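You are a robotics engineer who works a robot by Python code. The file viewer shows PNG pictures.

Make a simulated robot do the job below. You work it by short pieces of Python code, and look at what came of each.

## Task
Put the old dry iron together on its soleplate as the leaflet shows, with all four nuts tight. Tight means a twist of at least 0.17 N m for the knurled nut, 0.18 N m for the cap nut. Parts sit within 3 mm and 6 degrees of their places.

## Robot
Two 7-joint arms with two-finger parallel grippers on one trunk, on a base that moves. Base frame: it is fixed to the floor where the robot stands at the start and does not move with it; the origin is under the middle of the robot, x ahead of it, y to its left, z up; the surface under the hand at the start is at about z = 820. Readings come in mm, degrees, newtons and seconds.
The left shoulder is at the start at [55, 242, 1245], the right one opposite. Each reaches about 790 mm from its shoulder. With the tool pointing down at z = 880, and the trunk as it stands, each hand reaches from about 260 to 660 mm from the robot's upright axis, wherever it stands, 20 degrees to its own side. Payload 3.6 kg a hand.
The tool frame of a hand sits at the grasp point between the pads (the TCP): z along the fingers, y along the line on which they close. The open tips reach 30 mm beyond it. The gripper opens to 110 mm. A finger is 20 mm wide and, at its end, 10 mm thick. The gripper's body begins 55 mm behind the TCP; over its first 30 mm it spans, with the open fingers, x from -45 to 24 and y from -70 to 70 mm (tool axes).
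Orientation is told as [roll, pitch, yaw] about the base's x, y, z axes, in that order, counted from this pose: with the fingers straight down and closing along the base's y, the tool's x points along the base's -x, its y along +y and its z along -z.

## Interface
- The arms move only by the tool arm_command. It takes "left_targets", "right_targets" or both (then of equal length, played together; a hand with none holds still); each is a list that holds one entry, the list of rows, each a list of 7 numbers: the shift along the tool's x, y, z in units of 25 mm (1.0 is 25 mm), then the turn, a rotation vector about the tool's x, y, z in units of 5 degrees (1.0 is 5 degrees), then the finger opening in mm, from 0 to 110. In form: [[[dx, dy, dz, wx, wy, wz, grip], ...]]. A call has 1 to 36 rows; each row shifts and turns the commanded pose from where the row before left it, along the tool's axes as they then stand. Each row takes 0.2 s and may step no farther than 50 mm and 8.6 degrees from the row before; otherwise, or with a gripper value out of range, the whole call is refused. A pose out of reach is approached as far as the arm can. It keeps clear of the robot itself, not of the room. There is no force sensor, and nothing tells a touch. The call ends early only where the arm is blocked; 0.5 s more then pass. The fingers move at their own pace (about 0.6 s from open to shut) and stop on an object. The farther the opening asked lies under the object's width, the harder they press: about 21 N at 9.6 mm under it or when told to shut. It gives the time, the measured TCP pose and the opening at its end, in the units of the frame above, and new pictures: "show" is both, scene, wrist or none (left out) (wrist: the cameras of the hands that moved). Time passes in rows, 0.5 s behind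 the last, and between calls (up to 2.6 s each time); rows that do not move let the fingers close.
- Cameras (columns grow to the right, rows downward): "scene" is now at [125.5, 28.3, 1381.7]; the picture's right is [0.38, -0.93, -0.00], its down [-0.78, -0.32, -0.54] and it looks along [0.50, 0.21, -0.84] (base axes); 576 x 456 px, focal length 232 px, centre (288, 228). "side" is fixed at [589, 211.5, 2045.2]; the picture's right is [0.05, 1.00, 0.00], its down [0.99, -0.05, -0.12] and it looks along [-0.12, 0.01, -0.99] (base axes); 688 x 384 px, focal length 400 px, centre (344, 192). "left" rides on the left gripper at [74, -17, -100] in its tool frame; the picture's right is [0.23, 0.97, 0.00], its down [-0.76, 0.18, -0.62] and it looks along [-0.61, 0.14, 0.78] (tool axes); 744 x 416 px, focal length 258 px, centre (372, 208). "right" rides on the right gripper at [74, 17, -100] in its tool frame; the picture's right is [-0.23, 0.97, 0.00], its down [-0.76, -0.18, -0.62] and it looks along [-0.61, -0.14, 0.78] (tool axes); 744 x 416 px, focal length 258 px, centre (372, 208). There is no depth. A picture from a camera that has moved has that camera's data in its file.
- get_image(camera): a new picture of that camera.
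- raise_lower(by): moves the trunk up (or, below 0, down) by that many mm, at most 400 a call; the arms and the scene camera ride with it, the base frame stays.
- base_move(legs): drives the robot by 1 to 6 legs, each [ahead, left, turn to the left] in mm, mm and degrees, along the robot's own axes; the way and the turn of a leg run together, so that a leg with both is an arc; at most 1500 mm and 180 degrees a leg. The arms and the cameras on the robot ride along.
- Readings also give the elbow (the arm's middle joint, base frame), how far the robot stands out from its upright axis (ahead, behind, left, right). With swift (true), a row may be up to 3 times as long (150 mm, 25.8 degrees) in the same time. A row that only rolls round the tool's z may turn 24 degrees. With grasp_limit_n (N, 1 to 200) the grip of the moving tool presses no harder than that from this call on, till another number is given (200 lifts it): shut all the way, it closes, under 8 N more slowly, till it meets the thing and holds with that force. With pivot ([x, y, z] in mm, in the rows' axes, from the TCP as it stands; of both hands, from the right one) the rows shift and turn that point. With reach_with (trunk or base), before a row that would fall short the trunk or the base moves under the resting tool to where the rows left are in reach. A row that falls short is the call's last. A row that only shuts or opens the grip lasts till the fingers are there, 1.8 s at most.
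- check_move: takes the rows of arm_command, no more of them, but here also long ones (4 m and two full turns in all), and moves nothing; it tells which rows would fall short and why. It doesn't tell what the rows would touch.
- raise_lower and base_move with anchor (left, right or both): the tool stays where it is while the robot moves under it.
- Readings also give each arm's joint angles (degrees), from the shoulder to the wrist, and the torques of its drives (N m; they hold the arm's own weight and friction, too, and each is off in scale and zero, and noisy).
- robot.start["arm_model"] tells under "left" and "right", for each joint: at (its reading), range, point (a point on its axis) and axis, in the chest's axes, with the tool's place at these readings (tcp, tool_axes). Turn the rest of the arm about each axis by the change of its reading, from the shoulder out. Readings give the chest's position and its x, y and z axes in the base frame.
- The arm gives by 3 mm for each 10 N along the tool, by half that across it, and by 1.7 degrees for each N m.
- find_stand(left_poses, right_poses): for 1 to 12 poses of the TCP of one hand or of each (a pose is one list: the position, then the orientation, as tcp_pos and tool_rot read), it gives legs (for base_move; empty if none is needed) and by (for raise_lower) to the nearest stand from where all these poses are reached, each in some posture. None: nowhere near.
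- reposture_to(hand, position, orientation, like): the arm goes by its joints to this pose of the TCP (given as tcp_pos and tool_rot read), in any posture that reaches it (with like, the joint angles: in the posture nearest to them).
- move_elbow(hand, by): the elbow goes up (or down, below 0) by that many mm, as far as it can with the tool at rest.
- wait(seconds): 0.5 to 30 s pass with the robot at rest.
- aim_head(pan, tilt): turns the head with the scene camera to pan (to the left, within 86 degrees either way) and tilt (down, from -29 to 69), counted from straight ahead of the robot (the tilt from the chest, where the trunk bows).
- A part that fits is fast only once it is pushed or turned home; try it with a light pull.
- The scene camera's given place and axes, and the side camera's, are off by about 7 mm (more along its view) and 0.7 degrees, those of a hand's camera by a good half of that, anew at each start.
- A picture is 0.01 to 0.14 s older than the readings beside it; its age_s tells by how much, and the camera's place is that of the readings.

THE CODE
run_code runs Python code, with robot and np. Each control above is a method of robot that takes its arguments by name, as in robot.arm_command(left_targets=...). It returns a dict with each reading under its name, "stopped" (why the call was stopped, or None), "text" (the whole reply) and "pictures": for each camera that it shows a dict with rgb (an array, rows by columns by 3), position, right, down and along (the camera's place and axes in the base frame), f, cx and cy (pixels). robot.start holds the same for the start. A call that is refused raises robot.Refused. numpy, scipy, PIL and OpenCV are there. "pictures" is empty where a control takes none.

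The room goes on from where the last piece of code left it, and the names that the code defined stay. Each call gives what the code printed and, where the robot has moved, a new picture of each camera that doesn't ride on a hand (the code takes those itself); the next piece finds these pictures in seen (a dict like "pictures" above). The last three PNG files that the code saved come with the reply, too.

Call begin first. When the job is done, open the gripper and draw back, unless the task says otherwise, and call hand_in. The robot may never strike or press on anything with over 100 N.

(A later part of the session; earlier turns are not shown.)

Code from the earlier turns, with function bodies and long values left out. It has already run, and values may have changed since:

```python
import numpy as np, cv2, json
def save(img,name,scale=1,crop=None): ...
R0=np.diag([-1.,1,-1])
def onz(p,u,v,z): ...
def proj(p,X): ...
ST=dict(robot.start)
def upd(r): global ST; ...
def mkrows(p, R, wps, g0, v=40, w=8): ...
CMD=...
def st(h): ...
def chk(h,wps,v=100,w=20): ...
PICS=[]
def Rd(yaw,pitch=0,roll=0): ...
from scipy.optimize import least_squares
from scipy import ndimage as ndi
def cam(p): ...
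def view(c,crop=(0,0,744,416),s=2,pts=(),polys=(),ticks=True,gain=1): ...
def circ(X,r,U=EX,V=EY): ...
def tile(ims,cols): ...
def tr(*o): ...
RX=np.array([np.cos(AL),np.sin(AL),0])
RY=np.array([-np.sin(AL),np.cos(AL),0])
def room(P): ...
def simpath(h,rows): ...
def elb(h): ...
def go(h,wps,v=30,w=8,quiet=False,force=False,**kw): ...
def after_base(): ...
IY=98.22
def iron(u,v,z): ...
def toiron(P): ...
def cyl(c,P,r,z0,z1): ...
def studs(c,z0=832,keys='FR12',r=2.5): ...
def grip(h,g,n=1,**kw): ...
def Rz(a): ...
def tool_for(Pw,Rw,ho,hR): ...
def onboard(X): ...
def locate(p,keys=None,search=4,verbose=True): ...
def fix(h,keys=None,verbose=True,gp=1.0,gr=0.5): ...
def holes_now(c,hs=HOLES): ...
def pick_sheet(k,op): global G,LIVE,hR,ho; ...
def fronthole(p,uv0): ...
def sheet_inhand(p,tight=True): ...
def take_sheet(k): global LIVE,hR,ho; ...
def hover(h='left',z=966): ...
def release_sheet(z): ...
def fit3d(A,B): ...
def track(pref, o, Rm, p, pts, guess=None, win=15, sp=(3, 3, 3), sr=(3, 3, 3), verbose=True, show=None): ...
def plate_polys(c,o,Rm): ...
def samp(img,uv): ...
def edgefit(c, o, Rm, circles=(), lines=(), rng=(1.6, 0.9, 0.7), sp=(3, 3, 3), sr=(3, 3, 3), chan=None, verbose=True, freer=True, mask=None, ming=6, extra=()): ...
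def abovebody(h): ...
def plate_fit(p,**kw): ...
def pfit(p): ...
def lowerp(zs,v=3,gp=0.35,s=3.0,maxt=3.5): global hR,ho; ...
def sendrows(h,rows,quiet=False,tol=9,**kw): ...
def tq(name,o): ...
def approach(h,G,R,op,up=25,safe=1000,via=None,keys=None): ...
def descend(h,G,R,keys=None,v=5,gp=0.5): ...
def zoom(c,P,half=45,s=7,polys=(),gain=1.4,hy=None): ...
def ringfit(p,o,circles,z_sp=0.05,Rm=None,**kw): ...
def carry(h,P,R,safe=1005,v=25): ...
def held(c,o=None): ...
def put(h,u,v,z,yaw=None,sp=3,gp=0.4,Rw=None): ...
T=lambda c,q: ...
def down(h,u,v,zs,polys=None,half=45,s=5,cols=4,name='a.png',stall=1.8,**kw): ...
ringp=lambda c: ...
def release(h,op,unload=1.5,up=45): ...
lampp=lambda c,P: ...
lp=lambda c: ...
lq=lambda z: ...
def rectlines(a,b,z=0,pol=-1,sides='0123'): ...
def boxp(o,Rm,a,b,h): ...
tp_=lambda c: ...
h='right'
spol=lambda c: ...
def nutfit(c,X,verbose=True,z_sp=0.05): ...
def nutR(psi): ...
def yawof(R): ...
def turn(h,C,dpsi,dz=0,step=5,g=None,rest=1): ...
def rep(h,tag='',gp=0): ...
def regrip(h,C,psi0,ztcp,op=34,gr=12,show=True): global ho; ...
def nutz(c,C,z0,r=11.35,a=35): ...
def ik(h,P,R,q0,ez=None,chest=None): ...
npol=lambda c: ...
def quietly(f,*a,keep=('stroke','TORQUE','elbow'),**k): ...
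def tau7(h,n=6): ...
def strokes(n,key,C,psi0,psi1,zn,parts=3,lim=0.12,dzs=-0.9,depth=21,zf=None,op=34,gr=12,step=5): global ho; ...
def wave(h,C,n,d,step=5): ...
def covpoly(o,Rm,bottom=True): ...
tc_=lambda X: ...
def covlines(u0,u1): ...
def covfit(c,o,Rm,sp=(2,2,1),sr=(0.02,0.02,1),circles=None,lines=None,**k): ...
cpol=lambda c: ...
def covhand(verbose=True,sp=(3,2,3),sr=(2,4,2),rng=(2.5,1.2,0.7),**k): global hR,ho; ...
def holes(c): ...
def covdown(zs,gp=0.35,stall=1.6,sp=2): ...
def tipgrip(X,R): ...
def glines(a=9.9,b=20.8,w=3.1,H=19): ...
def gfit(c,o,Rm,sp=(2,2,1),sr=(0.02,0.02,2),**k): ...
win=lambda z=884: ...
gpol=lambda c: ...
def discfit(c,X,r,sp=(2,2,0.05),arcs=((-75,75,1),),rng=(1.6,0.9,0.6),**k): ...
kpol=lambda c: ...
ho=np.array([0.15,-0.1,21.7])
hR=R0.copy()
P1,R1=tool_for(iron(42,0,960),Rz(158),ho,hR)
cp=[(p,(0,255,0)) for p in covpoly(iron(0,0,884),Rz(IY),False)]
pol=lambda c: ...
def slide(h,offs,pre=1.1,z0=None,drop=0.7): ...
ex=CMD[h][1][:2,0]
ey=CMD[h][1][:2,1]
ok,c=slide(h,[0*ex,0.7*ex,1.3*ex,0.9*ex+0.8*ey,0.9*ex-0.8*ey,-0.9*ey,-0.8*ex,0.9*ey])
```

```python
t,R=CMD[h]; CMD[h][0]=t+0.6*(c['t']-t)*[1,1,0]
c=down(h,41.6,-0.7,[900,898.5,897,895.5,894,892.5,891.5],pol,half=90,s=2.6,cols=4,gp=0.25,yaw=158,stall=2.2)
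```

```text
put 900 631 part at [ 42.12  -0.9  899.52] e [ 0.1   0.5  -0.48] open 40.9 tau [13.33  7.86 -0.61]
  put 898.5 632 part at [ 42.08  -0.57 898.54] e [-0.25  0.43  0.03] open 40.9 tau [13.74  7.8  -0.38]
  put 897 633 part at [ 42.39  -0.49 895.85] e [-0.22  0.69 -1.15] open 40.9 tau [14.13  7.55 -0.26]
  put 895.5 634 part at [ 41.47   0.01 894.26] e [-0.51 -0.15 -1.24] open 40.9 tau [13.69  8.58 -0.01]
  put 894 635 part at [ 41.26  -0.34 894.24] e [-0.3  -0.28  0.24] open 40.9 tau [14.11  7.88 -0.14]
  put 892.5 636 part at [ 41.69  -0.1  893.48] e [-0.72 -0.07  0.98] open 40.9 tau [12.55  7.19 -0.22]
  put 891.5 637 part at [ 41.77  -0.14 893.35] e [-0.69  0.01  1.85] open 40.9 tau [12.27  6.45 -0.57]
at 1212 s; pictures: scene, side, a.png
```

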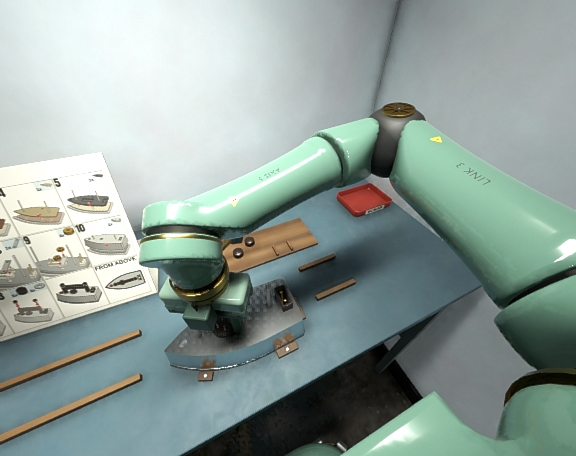

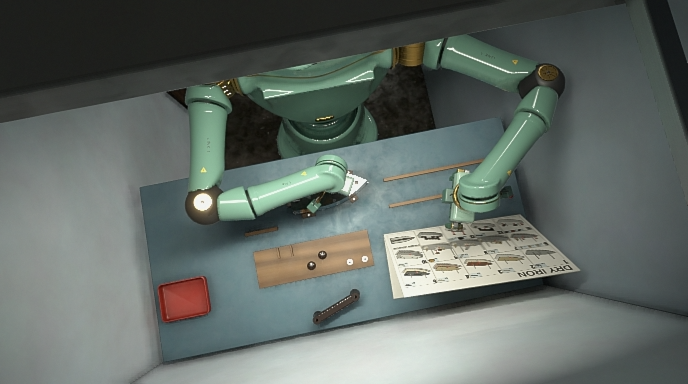

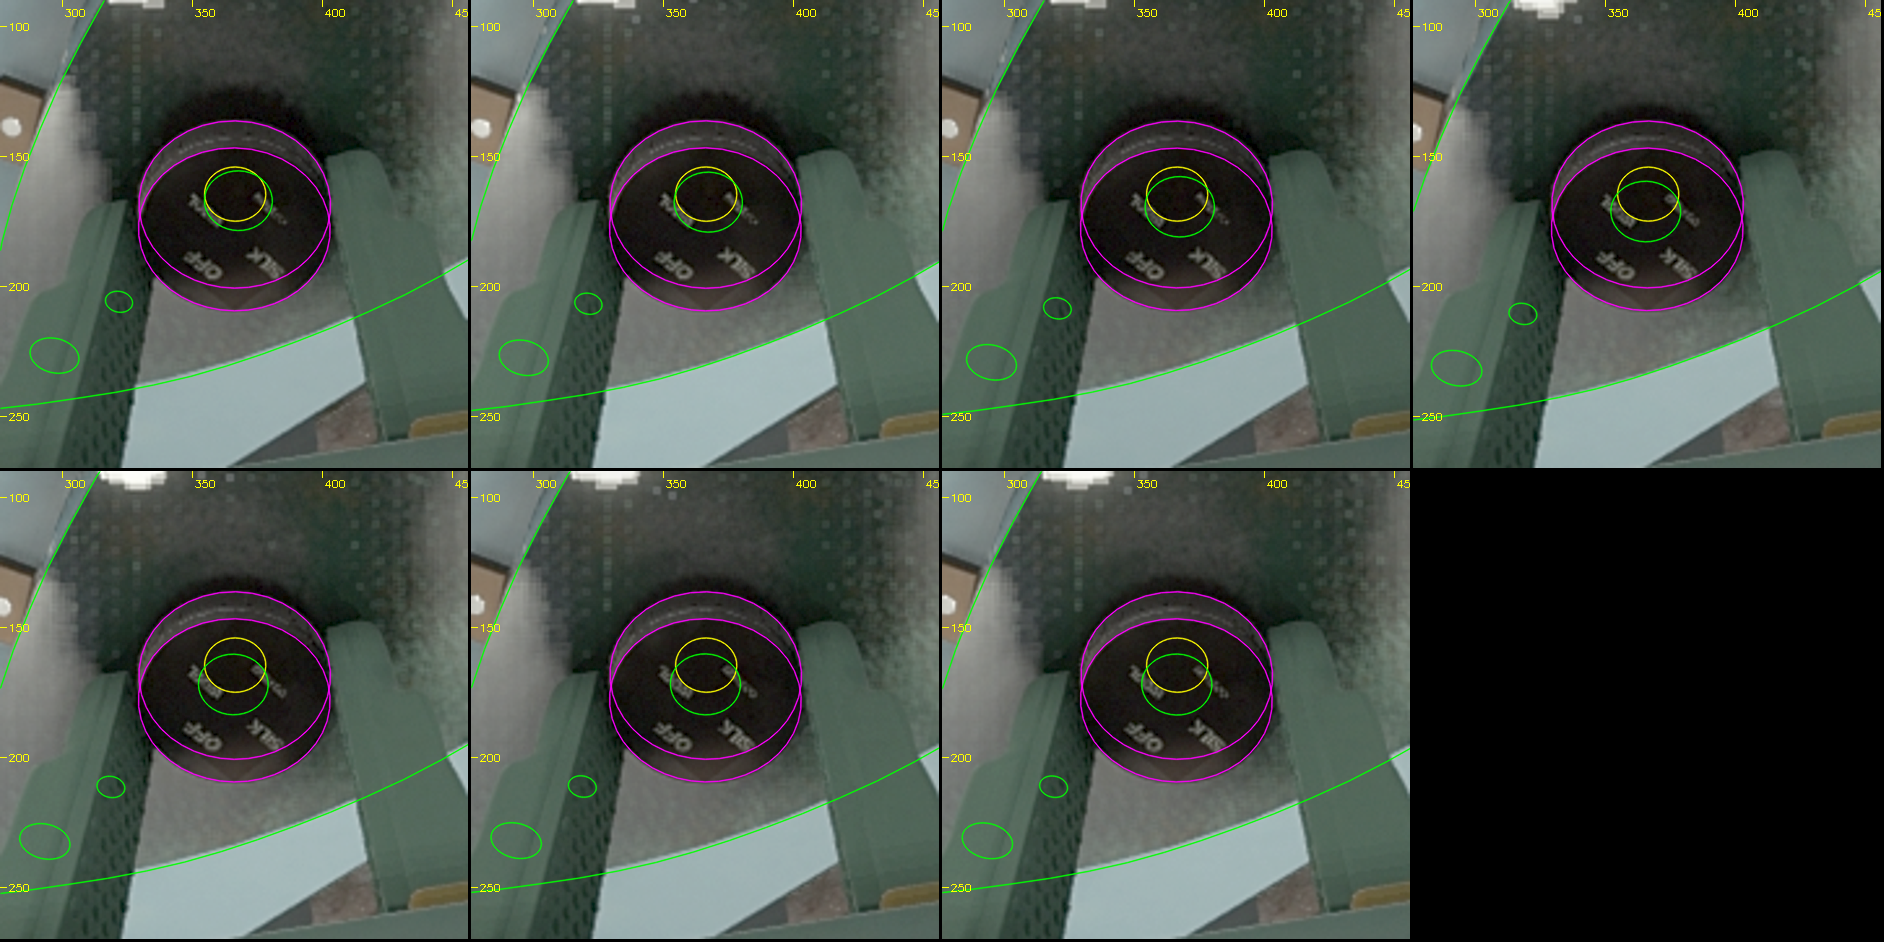

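```python
def pushpull(h,push=3,pull=1.8):
    c=fix(h,gp=0,gr=0,verbose=False); t=CMD[h][0].copy(); t[2]=c['t'][2]
    for tag,dz in(('push',-push),('pull',pull),('push',-push),('rest',-0.3)):
        go(h,[(t+[0,0,dz],None,None,1.5),(None,None,None)],quiet=True); c=fix(h,gp=0,gr=0,verbose=False); print(' ',tag,'part at',held(c),'e',c['t']-CMD[h][0],np.array(ST[h+'_joint torques'])[[0,2,3]],ST[h+'_opening'])
    return c
t,R=CMD[h]
go(h,[(t+[0,0,1.5],None,None)],quiet=True); grip(h,50,1)
go(h,[(t+[0,0,5]+0.6*(c['t']-t)*[1,1,0],None,50,2),(None,None,50)],quiet=True); c=fix(h,gp=0,gr=0,verbose=False)
o=edgefit(c,iron(41.7,-0.2,893.4),Rz(158),circles=[((0,0,0),20.05,1,-75,75)],sp=(0.1,0.1,3),sr=(0.001,)*3,freer=False,ming=3)[0]; print(toiron(o))
ho=c['R'].T@(iron(41.7,-0.2,893.4)-c['t']); print(ho)
grip(h,30,2); c=pushpull(h)
save(zoom(c,T(c,(0,0,0)),80,5,polys=pol(c),gain=1.8),'a.png')
```

```text
grip 50 -> 50.2
   edgefit o [427.05 179.6  893.69] rpy [  0.  -0. 158.] dr [-0.] n 20 / 20 med 0.144
[ 41.65  -0.15 893.69]
[-0.1   0.13 24.28]
   grip 30 -> 41.0
  push part at [ 41.2   -0.14 893.94] e [ 0.21 -0.23  3.01] [10.25  5.23 -0.39] 41.0
  pull part at [ 41.46  -0.54 894.71] e [ 0.64  0.   -1.03] [14.23  8.95 -0.2 ] 41.0
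  push part at [ 41.42   0.22 894.08] e [-0.18 -0.11  3.15] [10.91  5.23 -1.01] 41.0
  rest part at [ 41.61   0.   894.08] e [0.02 0.11 0.44] [13.37  7.38 -0.86] 41.0
at 1218 s; pictures: scene, side, a.png
```

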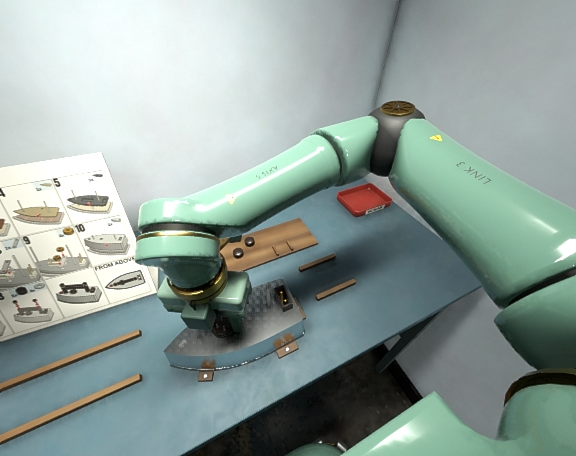

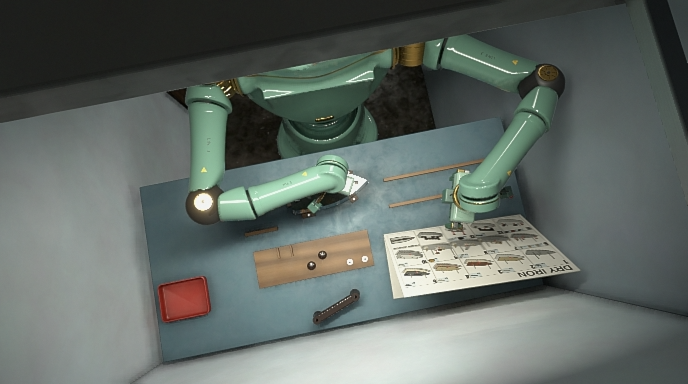

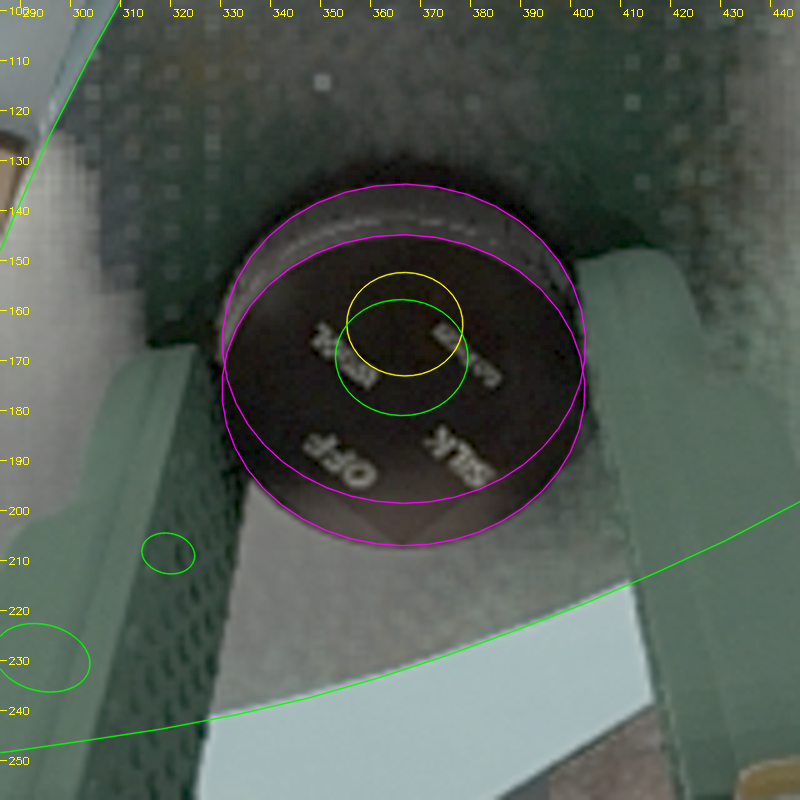

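```python
c=release(h,50,unload=0.2,up=50)
t,R=CMD[h]
go(h,[(t+[0,0,45],None,50,15),(None,None,50)],quiet=True); c=fix(h,gp=0.5)
save(view(c,(150,0,600,260),4,polys=cp+[circ(iron(41.7,-0.2,894),20)]+boxp(iron(-70,0,903.2),Rz(IY),10,21,19),gain=1.6),'a.png')
go(h,[(np.array([600,20,1020.]),Rd(170),50),(None,None,50)],quiet=True); print(elb(h))
r=upd(robot.aim_head(pan=45,tilt=40)); SL=r['pictures']['scene']; save(SL['rgb'],'b.png',2.5)
L0=np.array([480,730,828.])
for yw,pit in((53,-25),(70,-22),(98,-20)):
    Rl=Rd(yw,pit); G=tipgrip(L0,Rl)
    for ez in(950,1000,1050,1100,1200,1300):
        q,e,el=ik('left',G,Rl,[100,60,-90,80,130,-110,-130],ez); print(yw,ez,q.round(),round(e,1),el.round())
```

```text
grip 50 -> 50.1
  pic 645 feats ['S3'] 0 corr [ 0.27 -0.6  -0.19 -0.01 -0.   -0.  ] med 0.02 | tool [ 428.01  180.04 1012.65] [  0.2    0.05 158.21] vs cmd [ 0.7  -0.45 -0.79]
[ 410.07 -289.75 1210.1 ]
53 950 [  24.   52.   -1.  102.  176. -245. -167.] 0.0 [236. 617. 950.]
53 1000 [  27.   64.  -14.  102.   76. -104. -266.] 0.0 [ 231.  649. 1000.]
53 1050 [  39.   74.  -35.  102.   79.  -92. -263.] 0.0 [ 235.  666. 1050.]
53 1100 [  77.   79.  -81.  102.   81.  -81. -261.] 0.0 [ 246.  673. 1100.]
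53 1200 [ 142.   65. -164.  102.   83.  -55. -257.] 0.0 [ 289.  651. 1200.]
53 1300 [ 141.   26. -200.  102.   71.   -7. -235.] 1.1 [ 397.  516. 1284.]
70 950 [  32.   50.   -6.   97.   77. -128. -248.] 0.0 [264. 607. 950.]
70 1000 [  37.   62.  -22.   97.   82. -115. -245.] 0.0 [ 259.  640. 1000.]
70 1050 [  52.   70.  -46.   97.   85. -103. -244.] 0.0 [ 262.  658. 1050.]
70 1100 [  84.   75.  -87.   97.   88.  -91. -243.] 0.0 [ 272.  665. 1100.]
70 1200 [ 136.   61. -158.   97.   94.  -62. -243.] 0.0 [ 312.  640. 1200.]
70 1300 [ 139.   24. -197.   97.  126.  -16. -268.] 1.4 [ 405.  507. 1279.]
98 950 [  41.   45.  -10.   88.  148. -214. -150.] 0.0 [302. 587. 950.]
98 1000 [  48.   57.  -30.   88.   91. -131. -212.] 0.0 [ 295.  625. 1000.]
98 1050 [  64.   65.  -56.   88.   95. -116. -213.] 0.0 [ 297.  644. 1050.]
98 1100 [  89.   68.  -91.   88.   99. -102. -215.] 0.0 [ 306.  650. 1100.]
98 1200 [ 130.   55. -154.   88.  110.  -71. -222.] 0.0 [ 345.  619. 1200.]
98 1300 [ 135.   23. -195.   89.  149.  -33. -254.] 2.3 [ 417.  499. 1265.]
at 1226 s; pictures: scene, side, a.png, b.png
```

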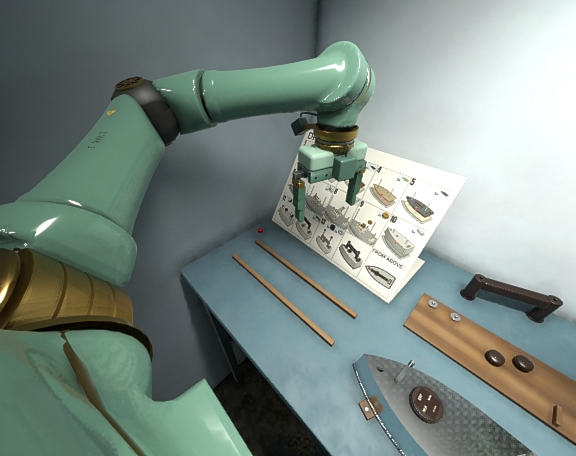

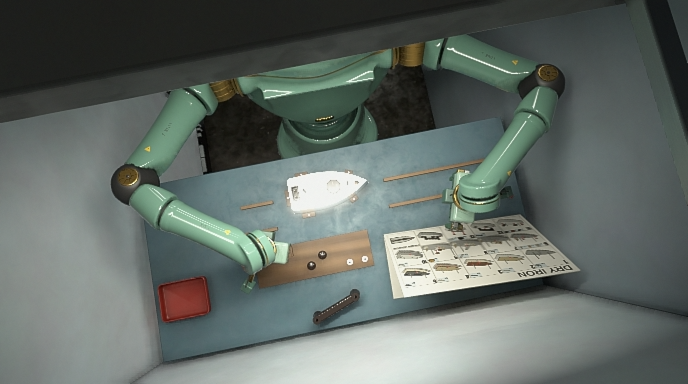

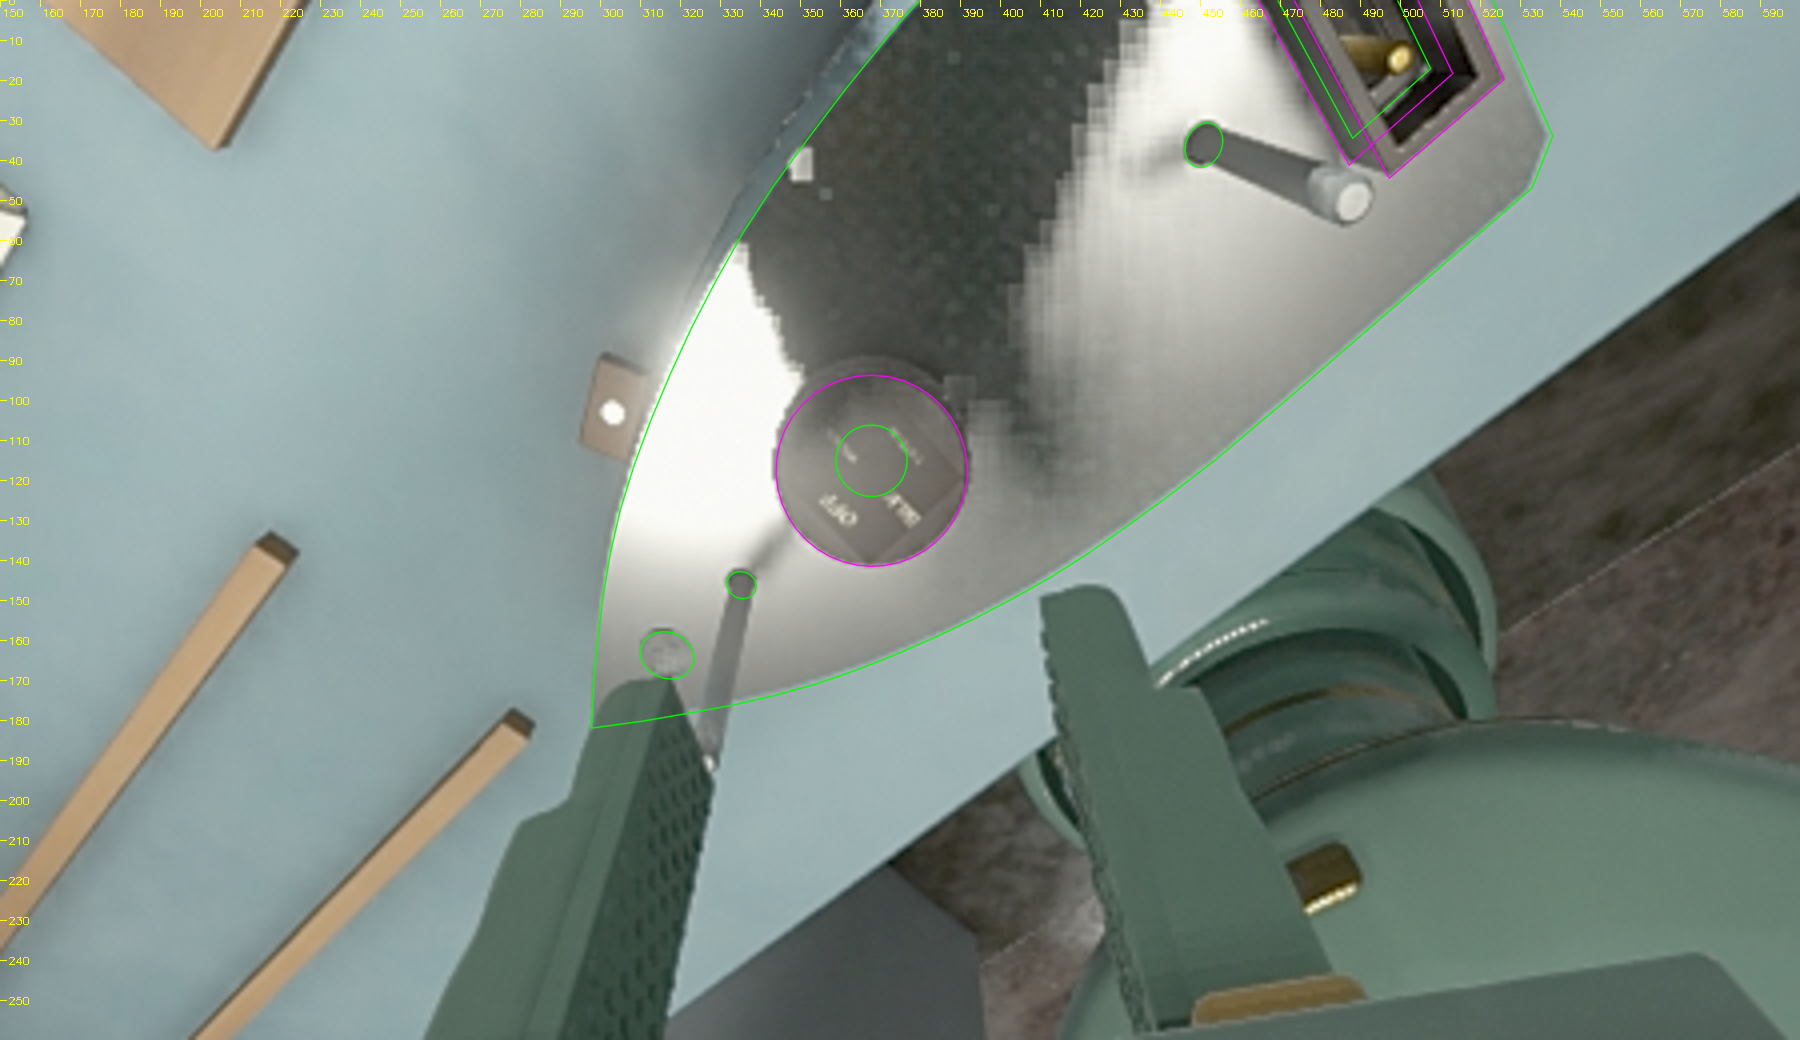

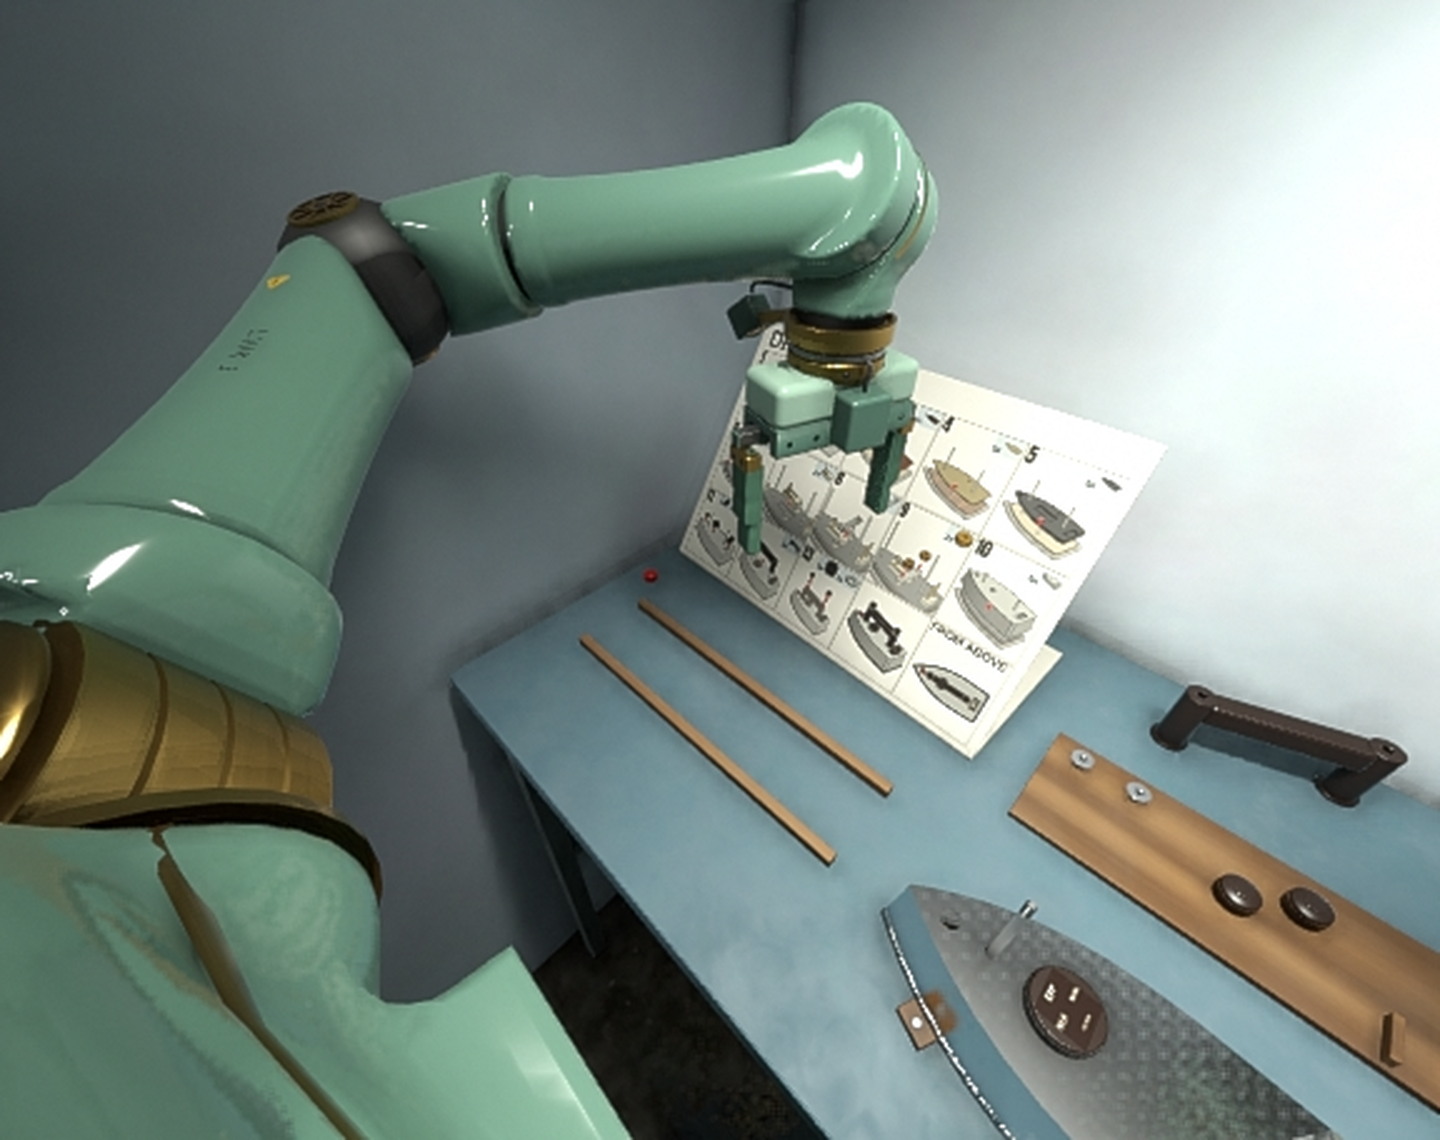

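```python
ch=np.array(ST['chest position'])
for dx,dy in((0,-80),(0,-120),(-50,-80),(-80,-60),(-100,0),(-60,-120)):
    for yw,pit in((75,-22),):
        Rl=Rd(yw,pit); G=tipgrip(L0,Rl); out=[]
        for ez in(1000,1060,1120,1180):
            q,e,el=ik('left',G,Rl,[100,60,-90,80,100,-100,120],ez,chest=ch+dx*RX+dy*RY); q2,e2,el2=ik('left',G+[0,-60,90],Rl,q,ez+40,chest=ch+dx*RX+dy*RY); out.append((int(el[1]),int(el2[1]),round(e,1)))
        print(dx,dy,out,q.round())
```

```text
0 -80 [(560, 573, np.float64(0.0)), (582, 589, np.float64(0.0)), (586, 588, np.float64(0.0)), (570, 572, np.float64(0.0))] [ 132.   66. -155.   83.  100.  -62.  104.]
0 -120 [(517, 535, np.float64(0.0)), (541, 551, np.float64(0.0)), (545, 551, np.float64(0.0)), (528, 534, np.float64(0.0))] [ 132.   65. -158.   75.  106.  -57.   92.]
-50 -80 [(534, 552, np.float64(0.0)), (560, 570, np.float64(0.0)), (562, 569, np.float64(0.0)), (538, 550, np.float64(0.0))] [ 124.   55. -154.   69.  112.  -57.   95.]
-80 -60 [(533, 552, np.float64(0.0)), (562, 572, np.float64(0.0)), (562, 572, np.float64(0.0)), (531, 549, np.float64(0.0))] [ 121.   47. -156.   63.  120.  -55.   92.]
-100 0 [(579, 590, np.float64(0.0)), (606, 610, np.float64(0.0)), (605, 609, np.float64(0.0)), (574, 586, np.float64(0.0))] [ 119.   43. -150.   66.  116.  -60.  104.]
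-60 -120 [(478, 507, np.float64(0.0)), (510, 527, np.float64(0.0)), (511, 527, np.float64(0.0)), (471, 504, np.float64(0.0))] [ 122.   46. -169.   55.  138.  -47.   74.]
at 1226 s; pictures: none, as the robot has not moved
```

```python
r=upd(robot.base_move(legs=[[-30,-100,0]])); after_base()
h='left'
Rl=Rd(78,-22); G=tipgrip(L0,Rl)
wps=[(np.array([470,420,1030.]),Rd(-30),36),(np.array([470,500,1000.]),Rd(40,-10),36),(G+[0,-90,90],Rl,36),(G+[0,-25,45],Rl,36),(G,Rl,36)]
r=chk(h,wps,v=40,w=8)
rows,*_=mkrows(*CMD[h],wps,110,30,8); sp=simpath(h,rows)
for s in sp[::4]+[sp[-1]]: print(s[0].round(),s[1].round())
go(h,wps[:2]+[(None,None,36)],quiet=True); ca=fix(h,gp=0.7); print(elb(h))
go(h,wps[2:3]+[(None,None,36)],quiet=True,v=20); cb=fix(h,gp=0.7); st(h); print(elb(h))
save(tile([zoom(cc,L0,45,8,gain=2,polys=[circ(L0,8)]) for cc in(ca,cb)],2),'a.png'); save(cb['rgb'],'b.png',2)
```

```text
left t1226.8 pos [ 486.2  374.6 1052.3] rot [   0.     0.3 -100. ] open 110.3 | err [0. 0. 0.] [0. 0. 0.] | q [ 123   54  -97  104  144 -119  -18] 
[ 329.96  506.82 1201.4 ]
right t1226.8 pos [ 582.3  -88.8 1017.8] rot [ -0.3  -0.2 169.9] open 50.1 | err [0. 0. 0.] [0. 0. 0.] | q [ 120   40 -102   97 -109  107   40] 
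[ 376.67 -389.   1209.7 ]
[34.9, 34.1, 7.9] [614.0, 303.0, 543.0, 493.0] [107.3, 43.4, 1134.7] None
every row is in reach
[ 124.   55.  -99.  104.  144. -118.  -11.] [ 324.  506. 1205.]
[ 128.   58. -106.  105.  142. -113.   14.] [ 308.  517. 1210.]
[ 131.   60. -112.  106.  140. -110.   40.] [ 293.  526. 1212.]
[ 134.   65. -117.  107.  132. -104.   65.] [ 271.  541. 1205.]
[ 136.   68. -122.  107.  125. -100.   91.] [ 256.  550. 1198.]
[ 134.   71. -127.  100.  111.  -96.  112.] [ 250.  555. 1185.]
[ 124.   69. -129.   83.  102.  -85.  111.] [ 263.  552. 1168.]
[ 113.   66. -129.   69.  101.  -70.   99.] [ 284.  543. 1144.]
  pic 646 feats [] 0 corr [0. 0. 0. 0. 0. 0.] med None | tool [469.37 502.76 999.04] [-0.05 -9.87 40.02] vs cmd [-0.63  2.76 -0.96]
[ 252.97  555.9  1193.  ]
  pic 647 feats [] 0 corr [0. 0. 0. 0. 0. 0.] med None | tool [480.51 630.02 945.42] [ -0.15 -22.14  78.36] vs cmd [ 2.85  1.02 -0.39]
left t1233.0 pos [480.  631.1 945.4] rot [ -0.2 -22.2  78.4] open 36.0 | err [ 0.34  1.38 -0.14] [ 0.11 -0.14  0.17] | q [ 127   70 -124   92  105  -96  123] 
[ 260.94  557.18 1169.7 ]
at 1233 s; pictures: scene, side, a.png, b.png
```

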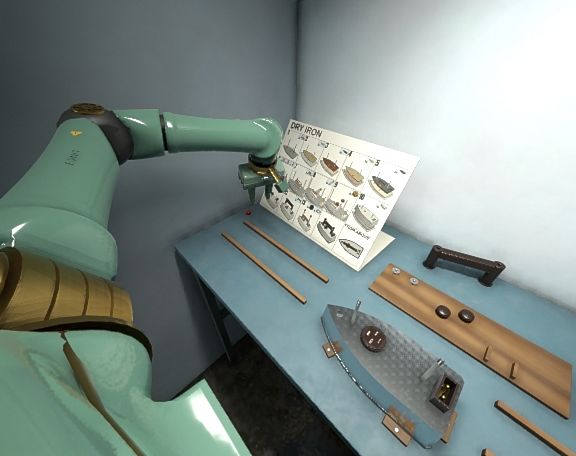

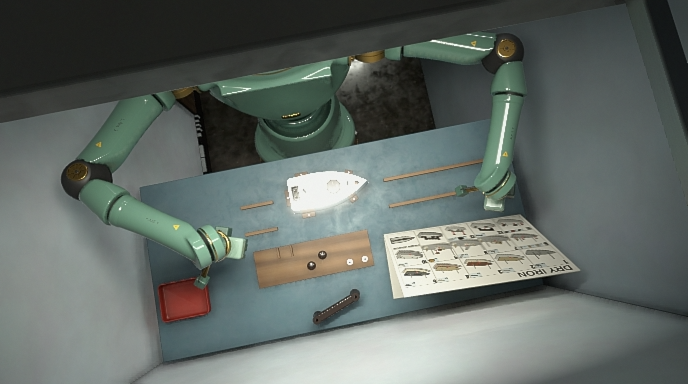

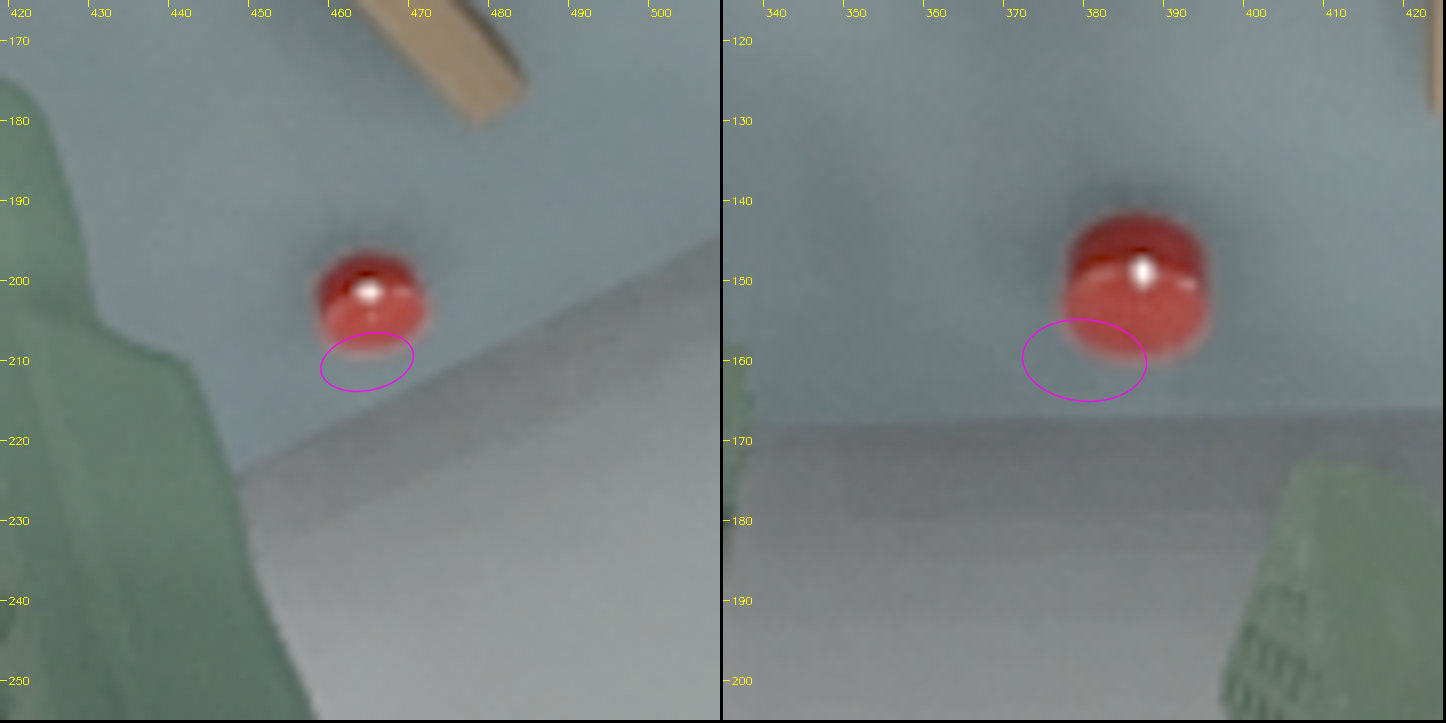

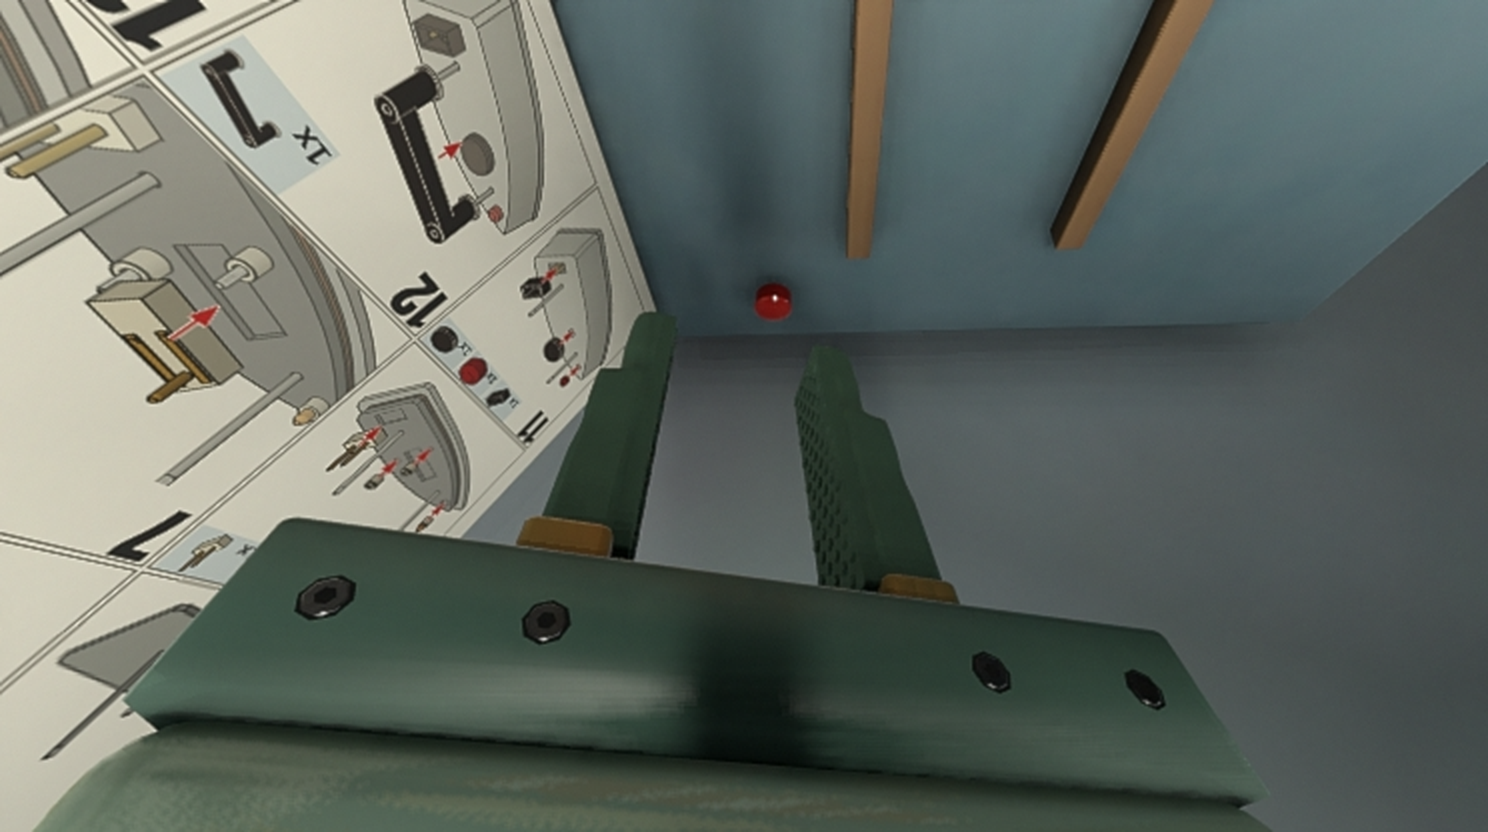

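```python
Lt=tr((646,465.5,204.6),(647,386.7,153.9)); print(room(Lt))
print('table edge',room(onz(cb,386,167.7,821)),'leaflet corner',room(onz(cb,330,162,821)))
G=tipgrip([Lt[0],Lt[1],827],Rl)
go(h,[(G+[0,-5,45],Rl,36,15),(None,None,36)],quiet=True); cc=fix(h,gp=0.7)
go(h,[(G+[0,0,22],Rl,36,8),(None,None,36)],quiet=True); cd=fix(h,gp=0.5); print(elb(h))
save(tile([zoom(c_,Lt,30,12,gain=2,polys=[circ(Lt,9)]) for c_ in(cc,cd)],2),'a.png'); save(cd['rgb'],'b.png',2)
```

```text
[473.9  716.32 830.67] res 0.3
[571.22 641.41 830.67]
table edge [575.46 675.08 821.  ] leaflet corner [636.77 663.17 821.  ]
  pic 648 feats [] 0 corr [0. 0. 0. 0. 0. 0.] med None | tool [470.35 700.34 899.12] [ -0.12 -22.07  78.23] vs cmd [-1.21  0.01 -0.7 ]
  pic 649 feats [] 0 corr [0. 0. 0. 0. 0. 0.] med None | tool [470.9  705.08 876.89] [  0.2  -21.66  77.82] vs cmd [-0.66 -0.25  0.08]
[ 264.35  557.7  1142.8 ]
at 1236 s; pictures: scene, side, a.png, b.png
```

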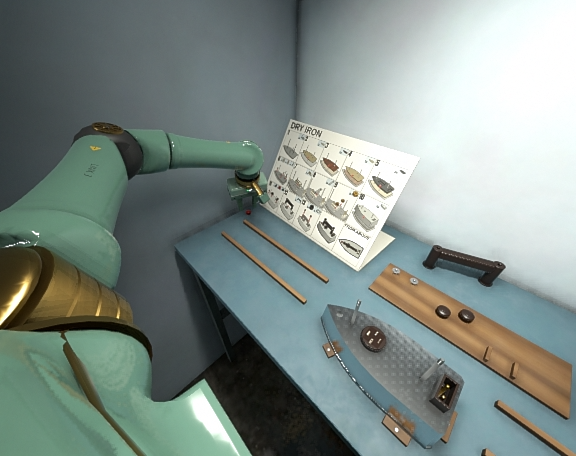

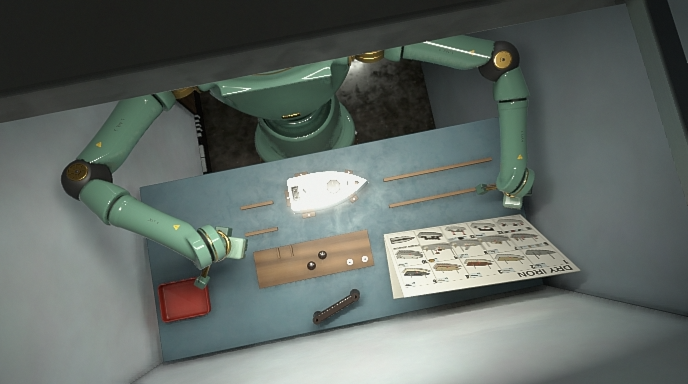

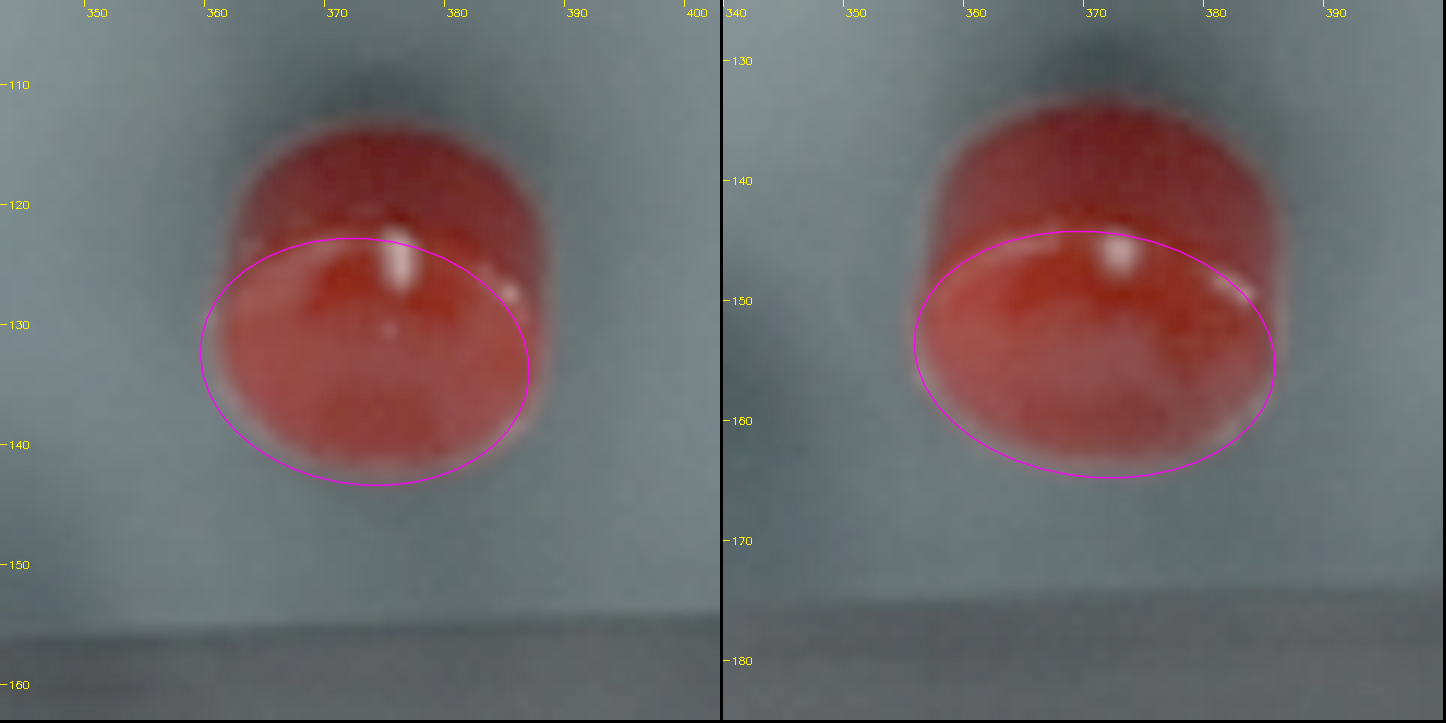

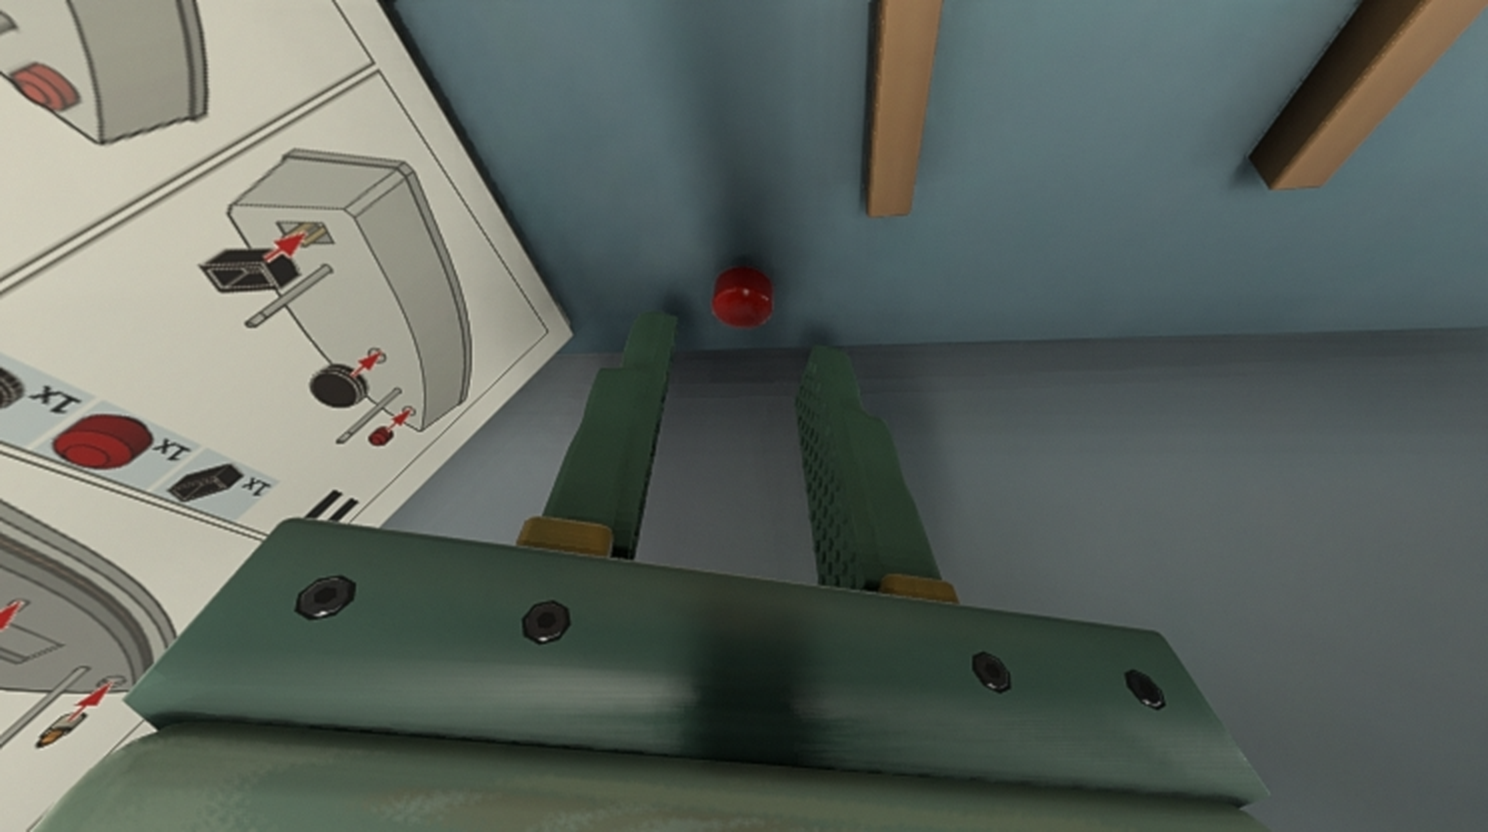

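```python
Rl=Rd(78,-10); G=tipgrip([Lt[0],Lt[1],828],Rl)
go(h,[(G+[0,0,22],Rl,34,8),(None,None,34)],quiet=True,w=4); ce=fix(h,gp=0.5); print(elb(h))
from scipy.spatial import ConvexHull
def redpts(c,X,half=26,n=48,rr=None):
    uv=proj(c,X); rgb=c['rgb'].astype(float); ch=rgb[...,0]-0.5*(rgb[...,1]+rgb[...,2]); lum=rgb[...,1]
    a=np.arange(n)*2*np.pi/n; s=np.arange(3,half,0.1); P=uv+np.stack([np.cos(a),np.sin(a)],1)[:,None]*s[None,:,None]
    pr=samp(ch,P); pl=samp(lum,P); out=[]
    for k in range(n):
        i0=np.where(pr[k]>15)[0]
        if not len(i0): continue
        i0=i0.max(); g=ndi.gaussian_filter1d(pl[k],5,order=1,mode='nearest'); lo,hi=max(0,i0-30),min(len(s),i0+12); out.append(P[k,lo+g[lo:hi].argmax()])
    return np.array(out)
def hulldist(c,pts3,Q):
    uv=proj(c,pts3); H=ConvexHull(uv); return (Q@H.equations[:,:2].T+H.equations[:,2]).max(1)
def cylpts(X,r,H): return np.vstack([circ(X,r),circ(np.array(X)-[0,0,H],r)])
ids=[646,647,648,649,ce['id']]; Q={i:redpts(cam(i),Lt-[0,0,3]) for i in ids}
def res(x):
    out=[]
    for j,i in enumerate(ids): out+=list(hulldist(cam(i),cylpts(x[:3]+x[5+3*j:8+3*j],x[3],x[4]),Q[i])/0.3/2.5)
    return np.r_[out,x[5:]/0.6]
s=least_squares(res,np.r_[Lt,9,8,np.zeros(3*len(ids))],loss='soft_l1'); print(s.x[:5],s.x[5:].reshape(-1,3).round(1).tolist())
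Lx=s.x[:3].copy();Lr,LH=s.x[3:5]
save(tile([zoom(cam(i),Lx,26,9,gain=2,polys=cyl(cam(i),Lx+s.x[5+3*j:8+3*j],Lr,Lx[2]+s.x[7+3*j]-LH,Lx[2]+s.x[7+3*j])) for j,i in enumerate(ids)][1:],4),'a.png')
```

```text
pic 650 feats [] 0 corr [0. 0. 0. 0. 0. 0.] med None | tool [471.64 711.41 880.12] [ 0.08 -9.88 77.83] vs cmd [-1.17  0.18  0.58]
[ 282.96  548.75 1139.2 ]
[473.32 713.07 833.24   8.59   7.18] [[-0.3, 0.1, -0.0], [0.8, 0.3, 0.2], [-0.3, -0.2, -0.3], [0.4, -0.3, -0.5], [-0.4, 0.1, 0.6]]
at 1237 s; pictures: scene, side, a.png
```

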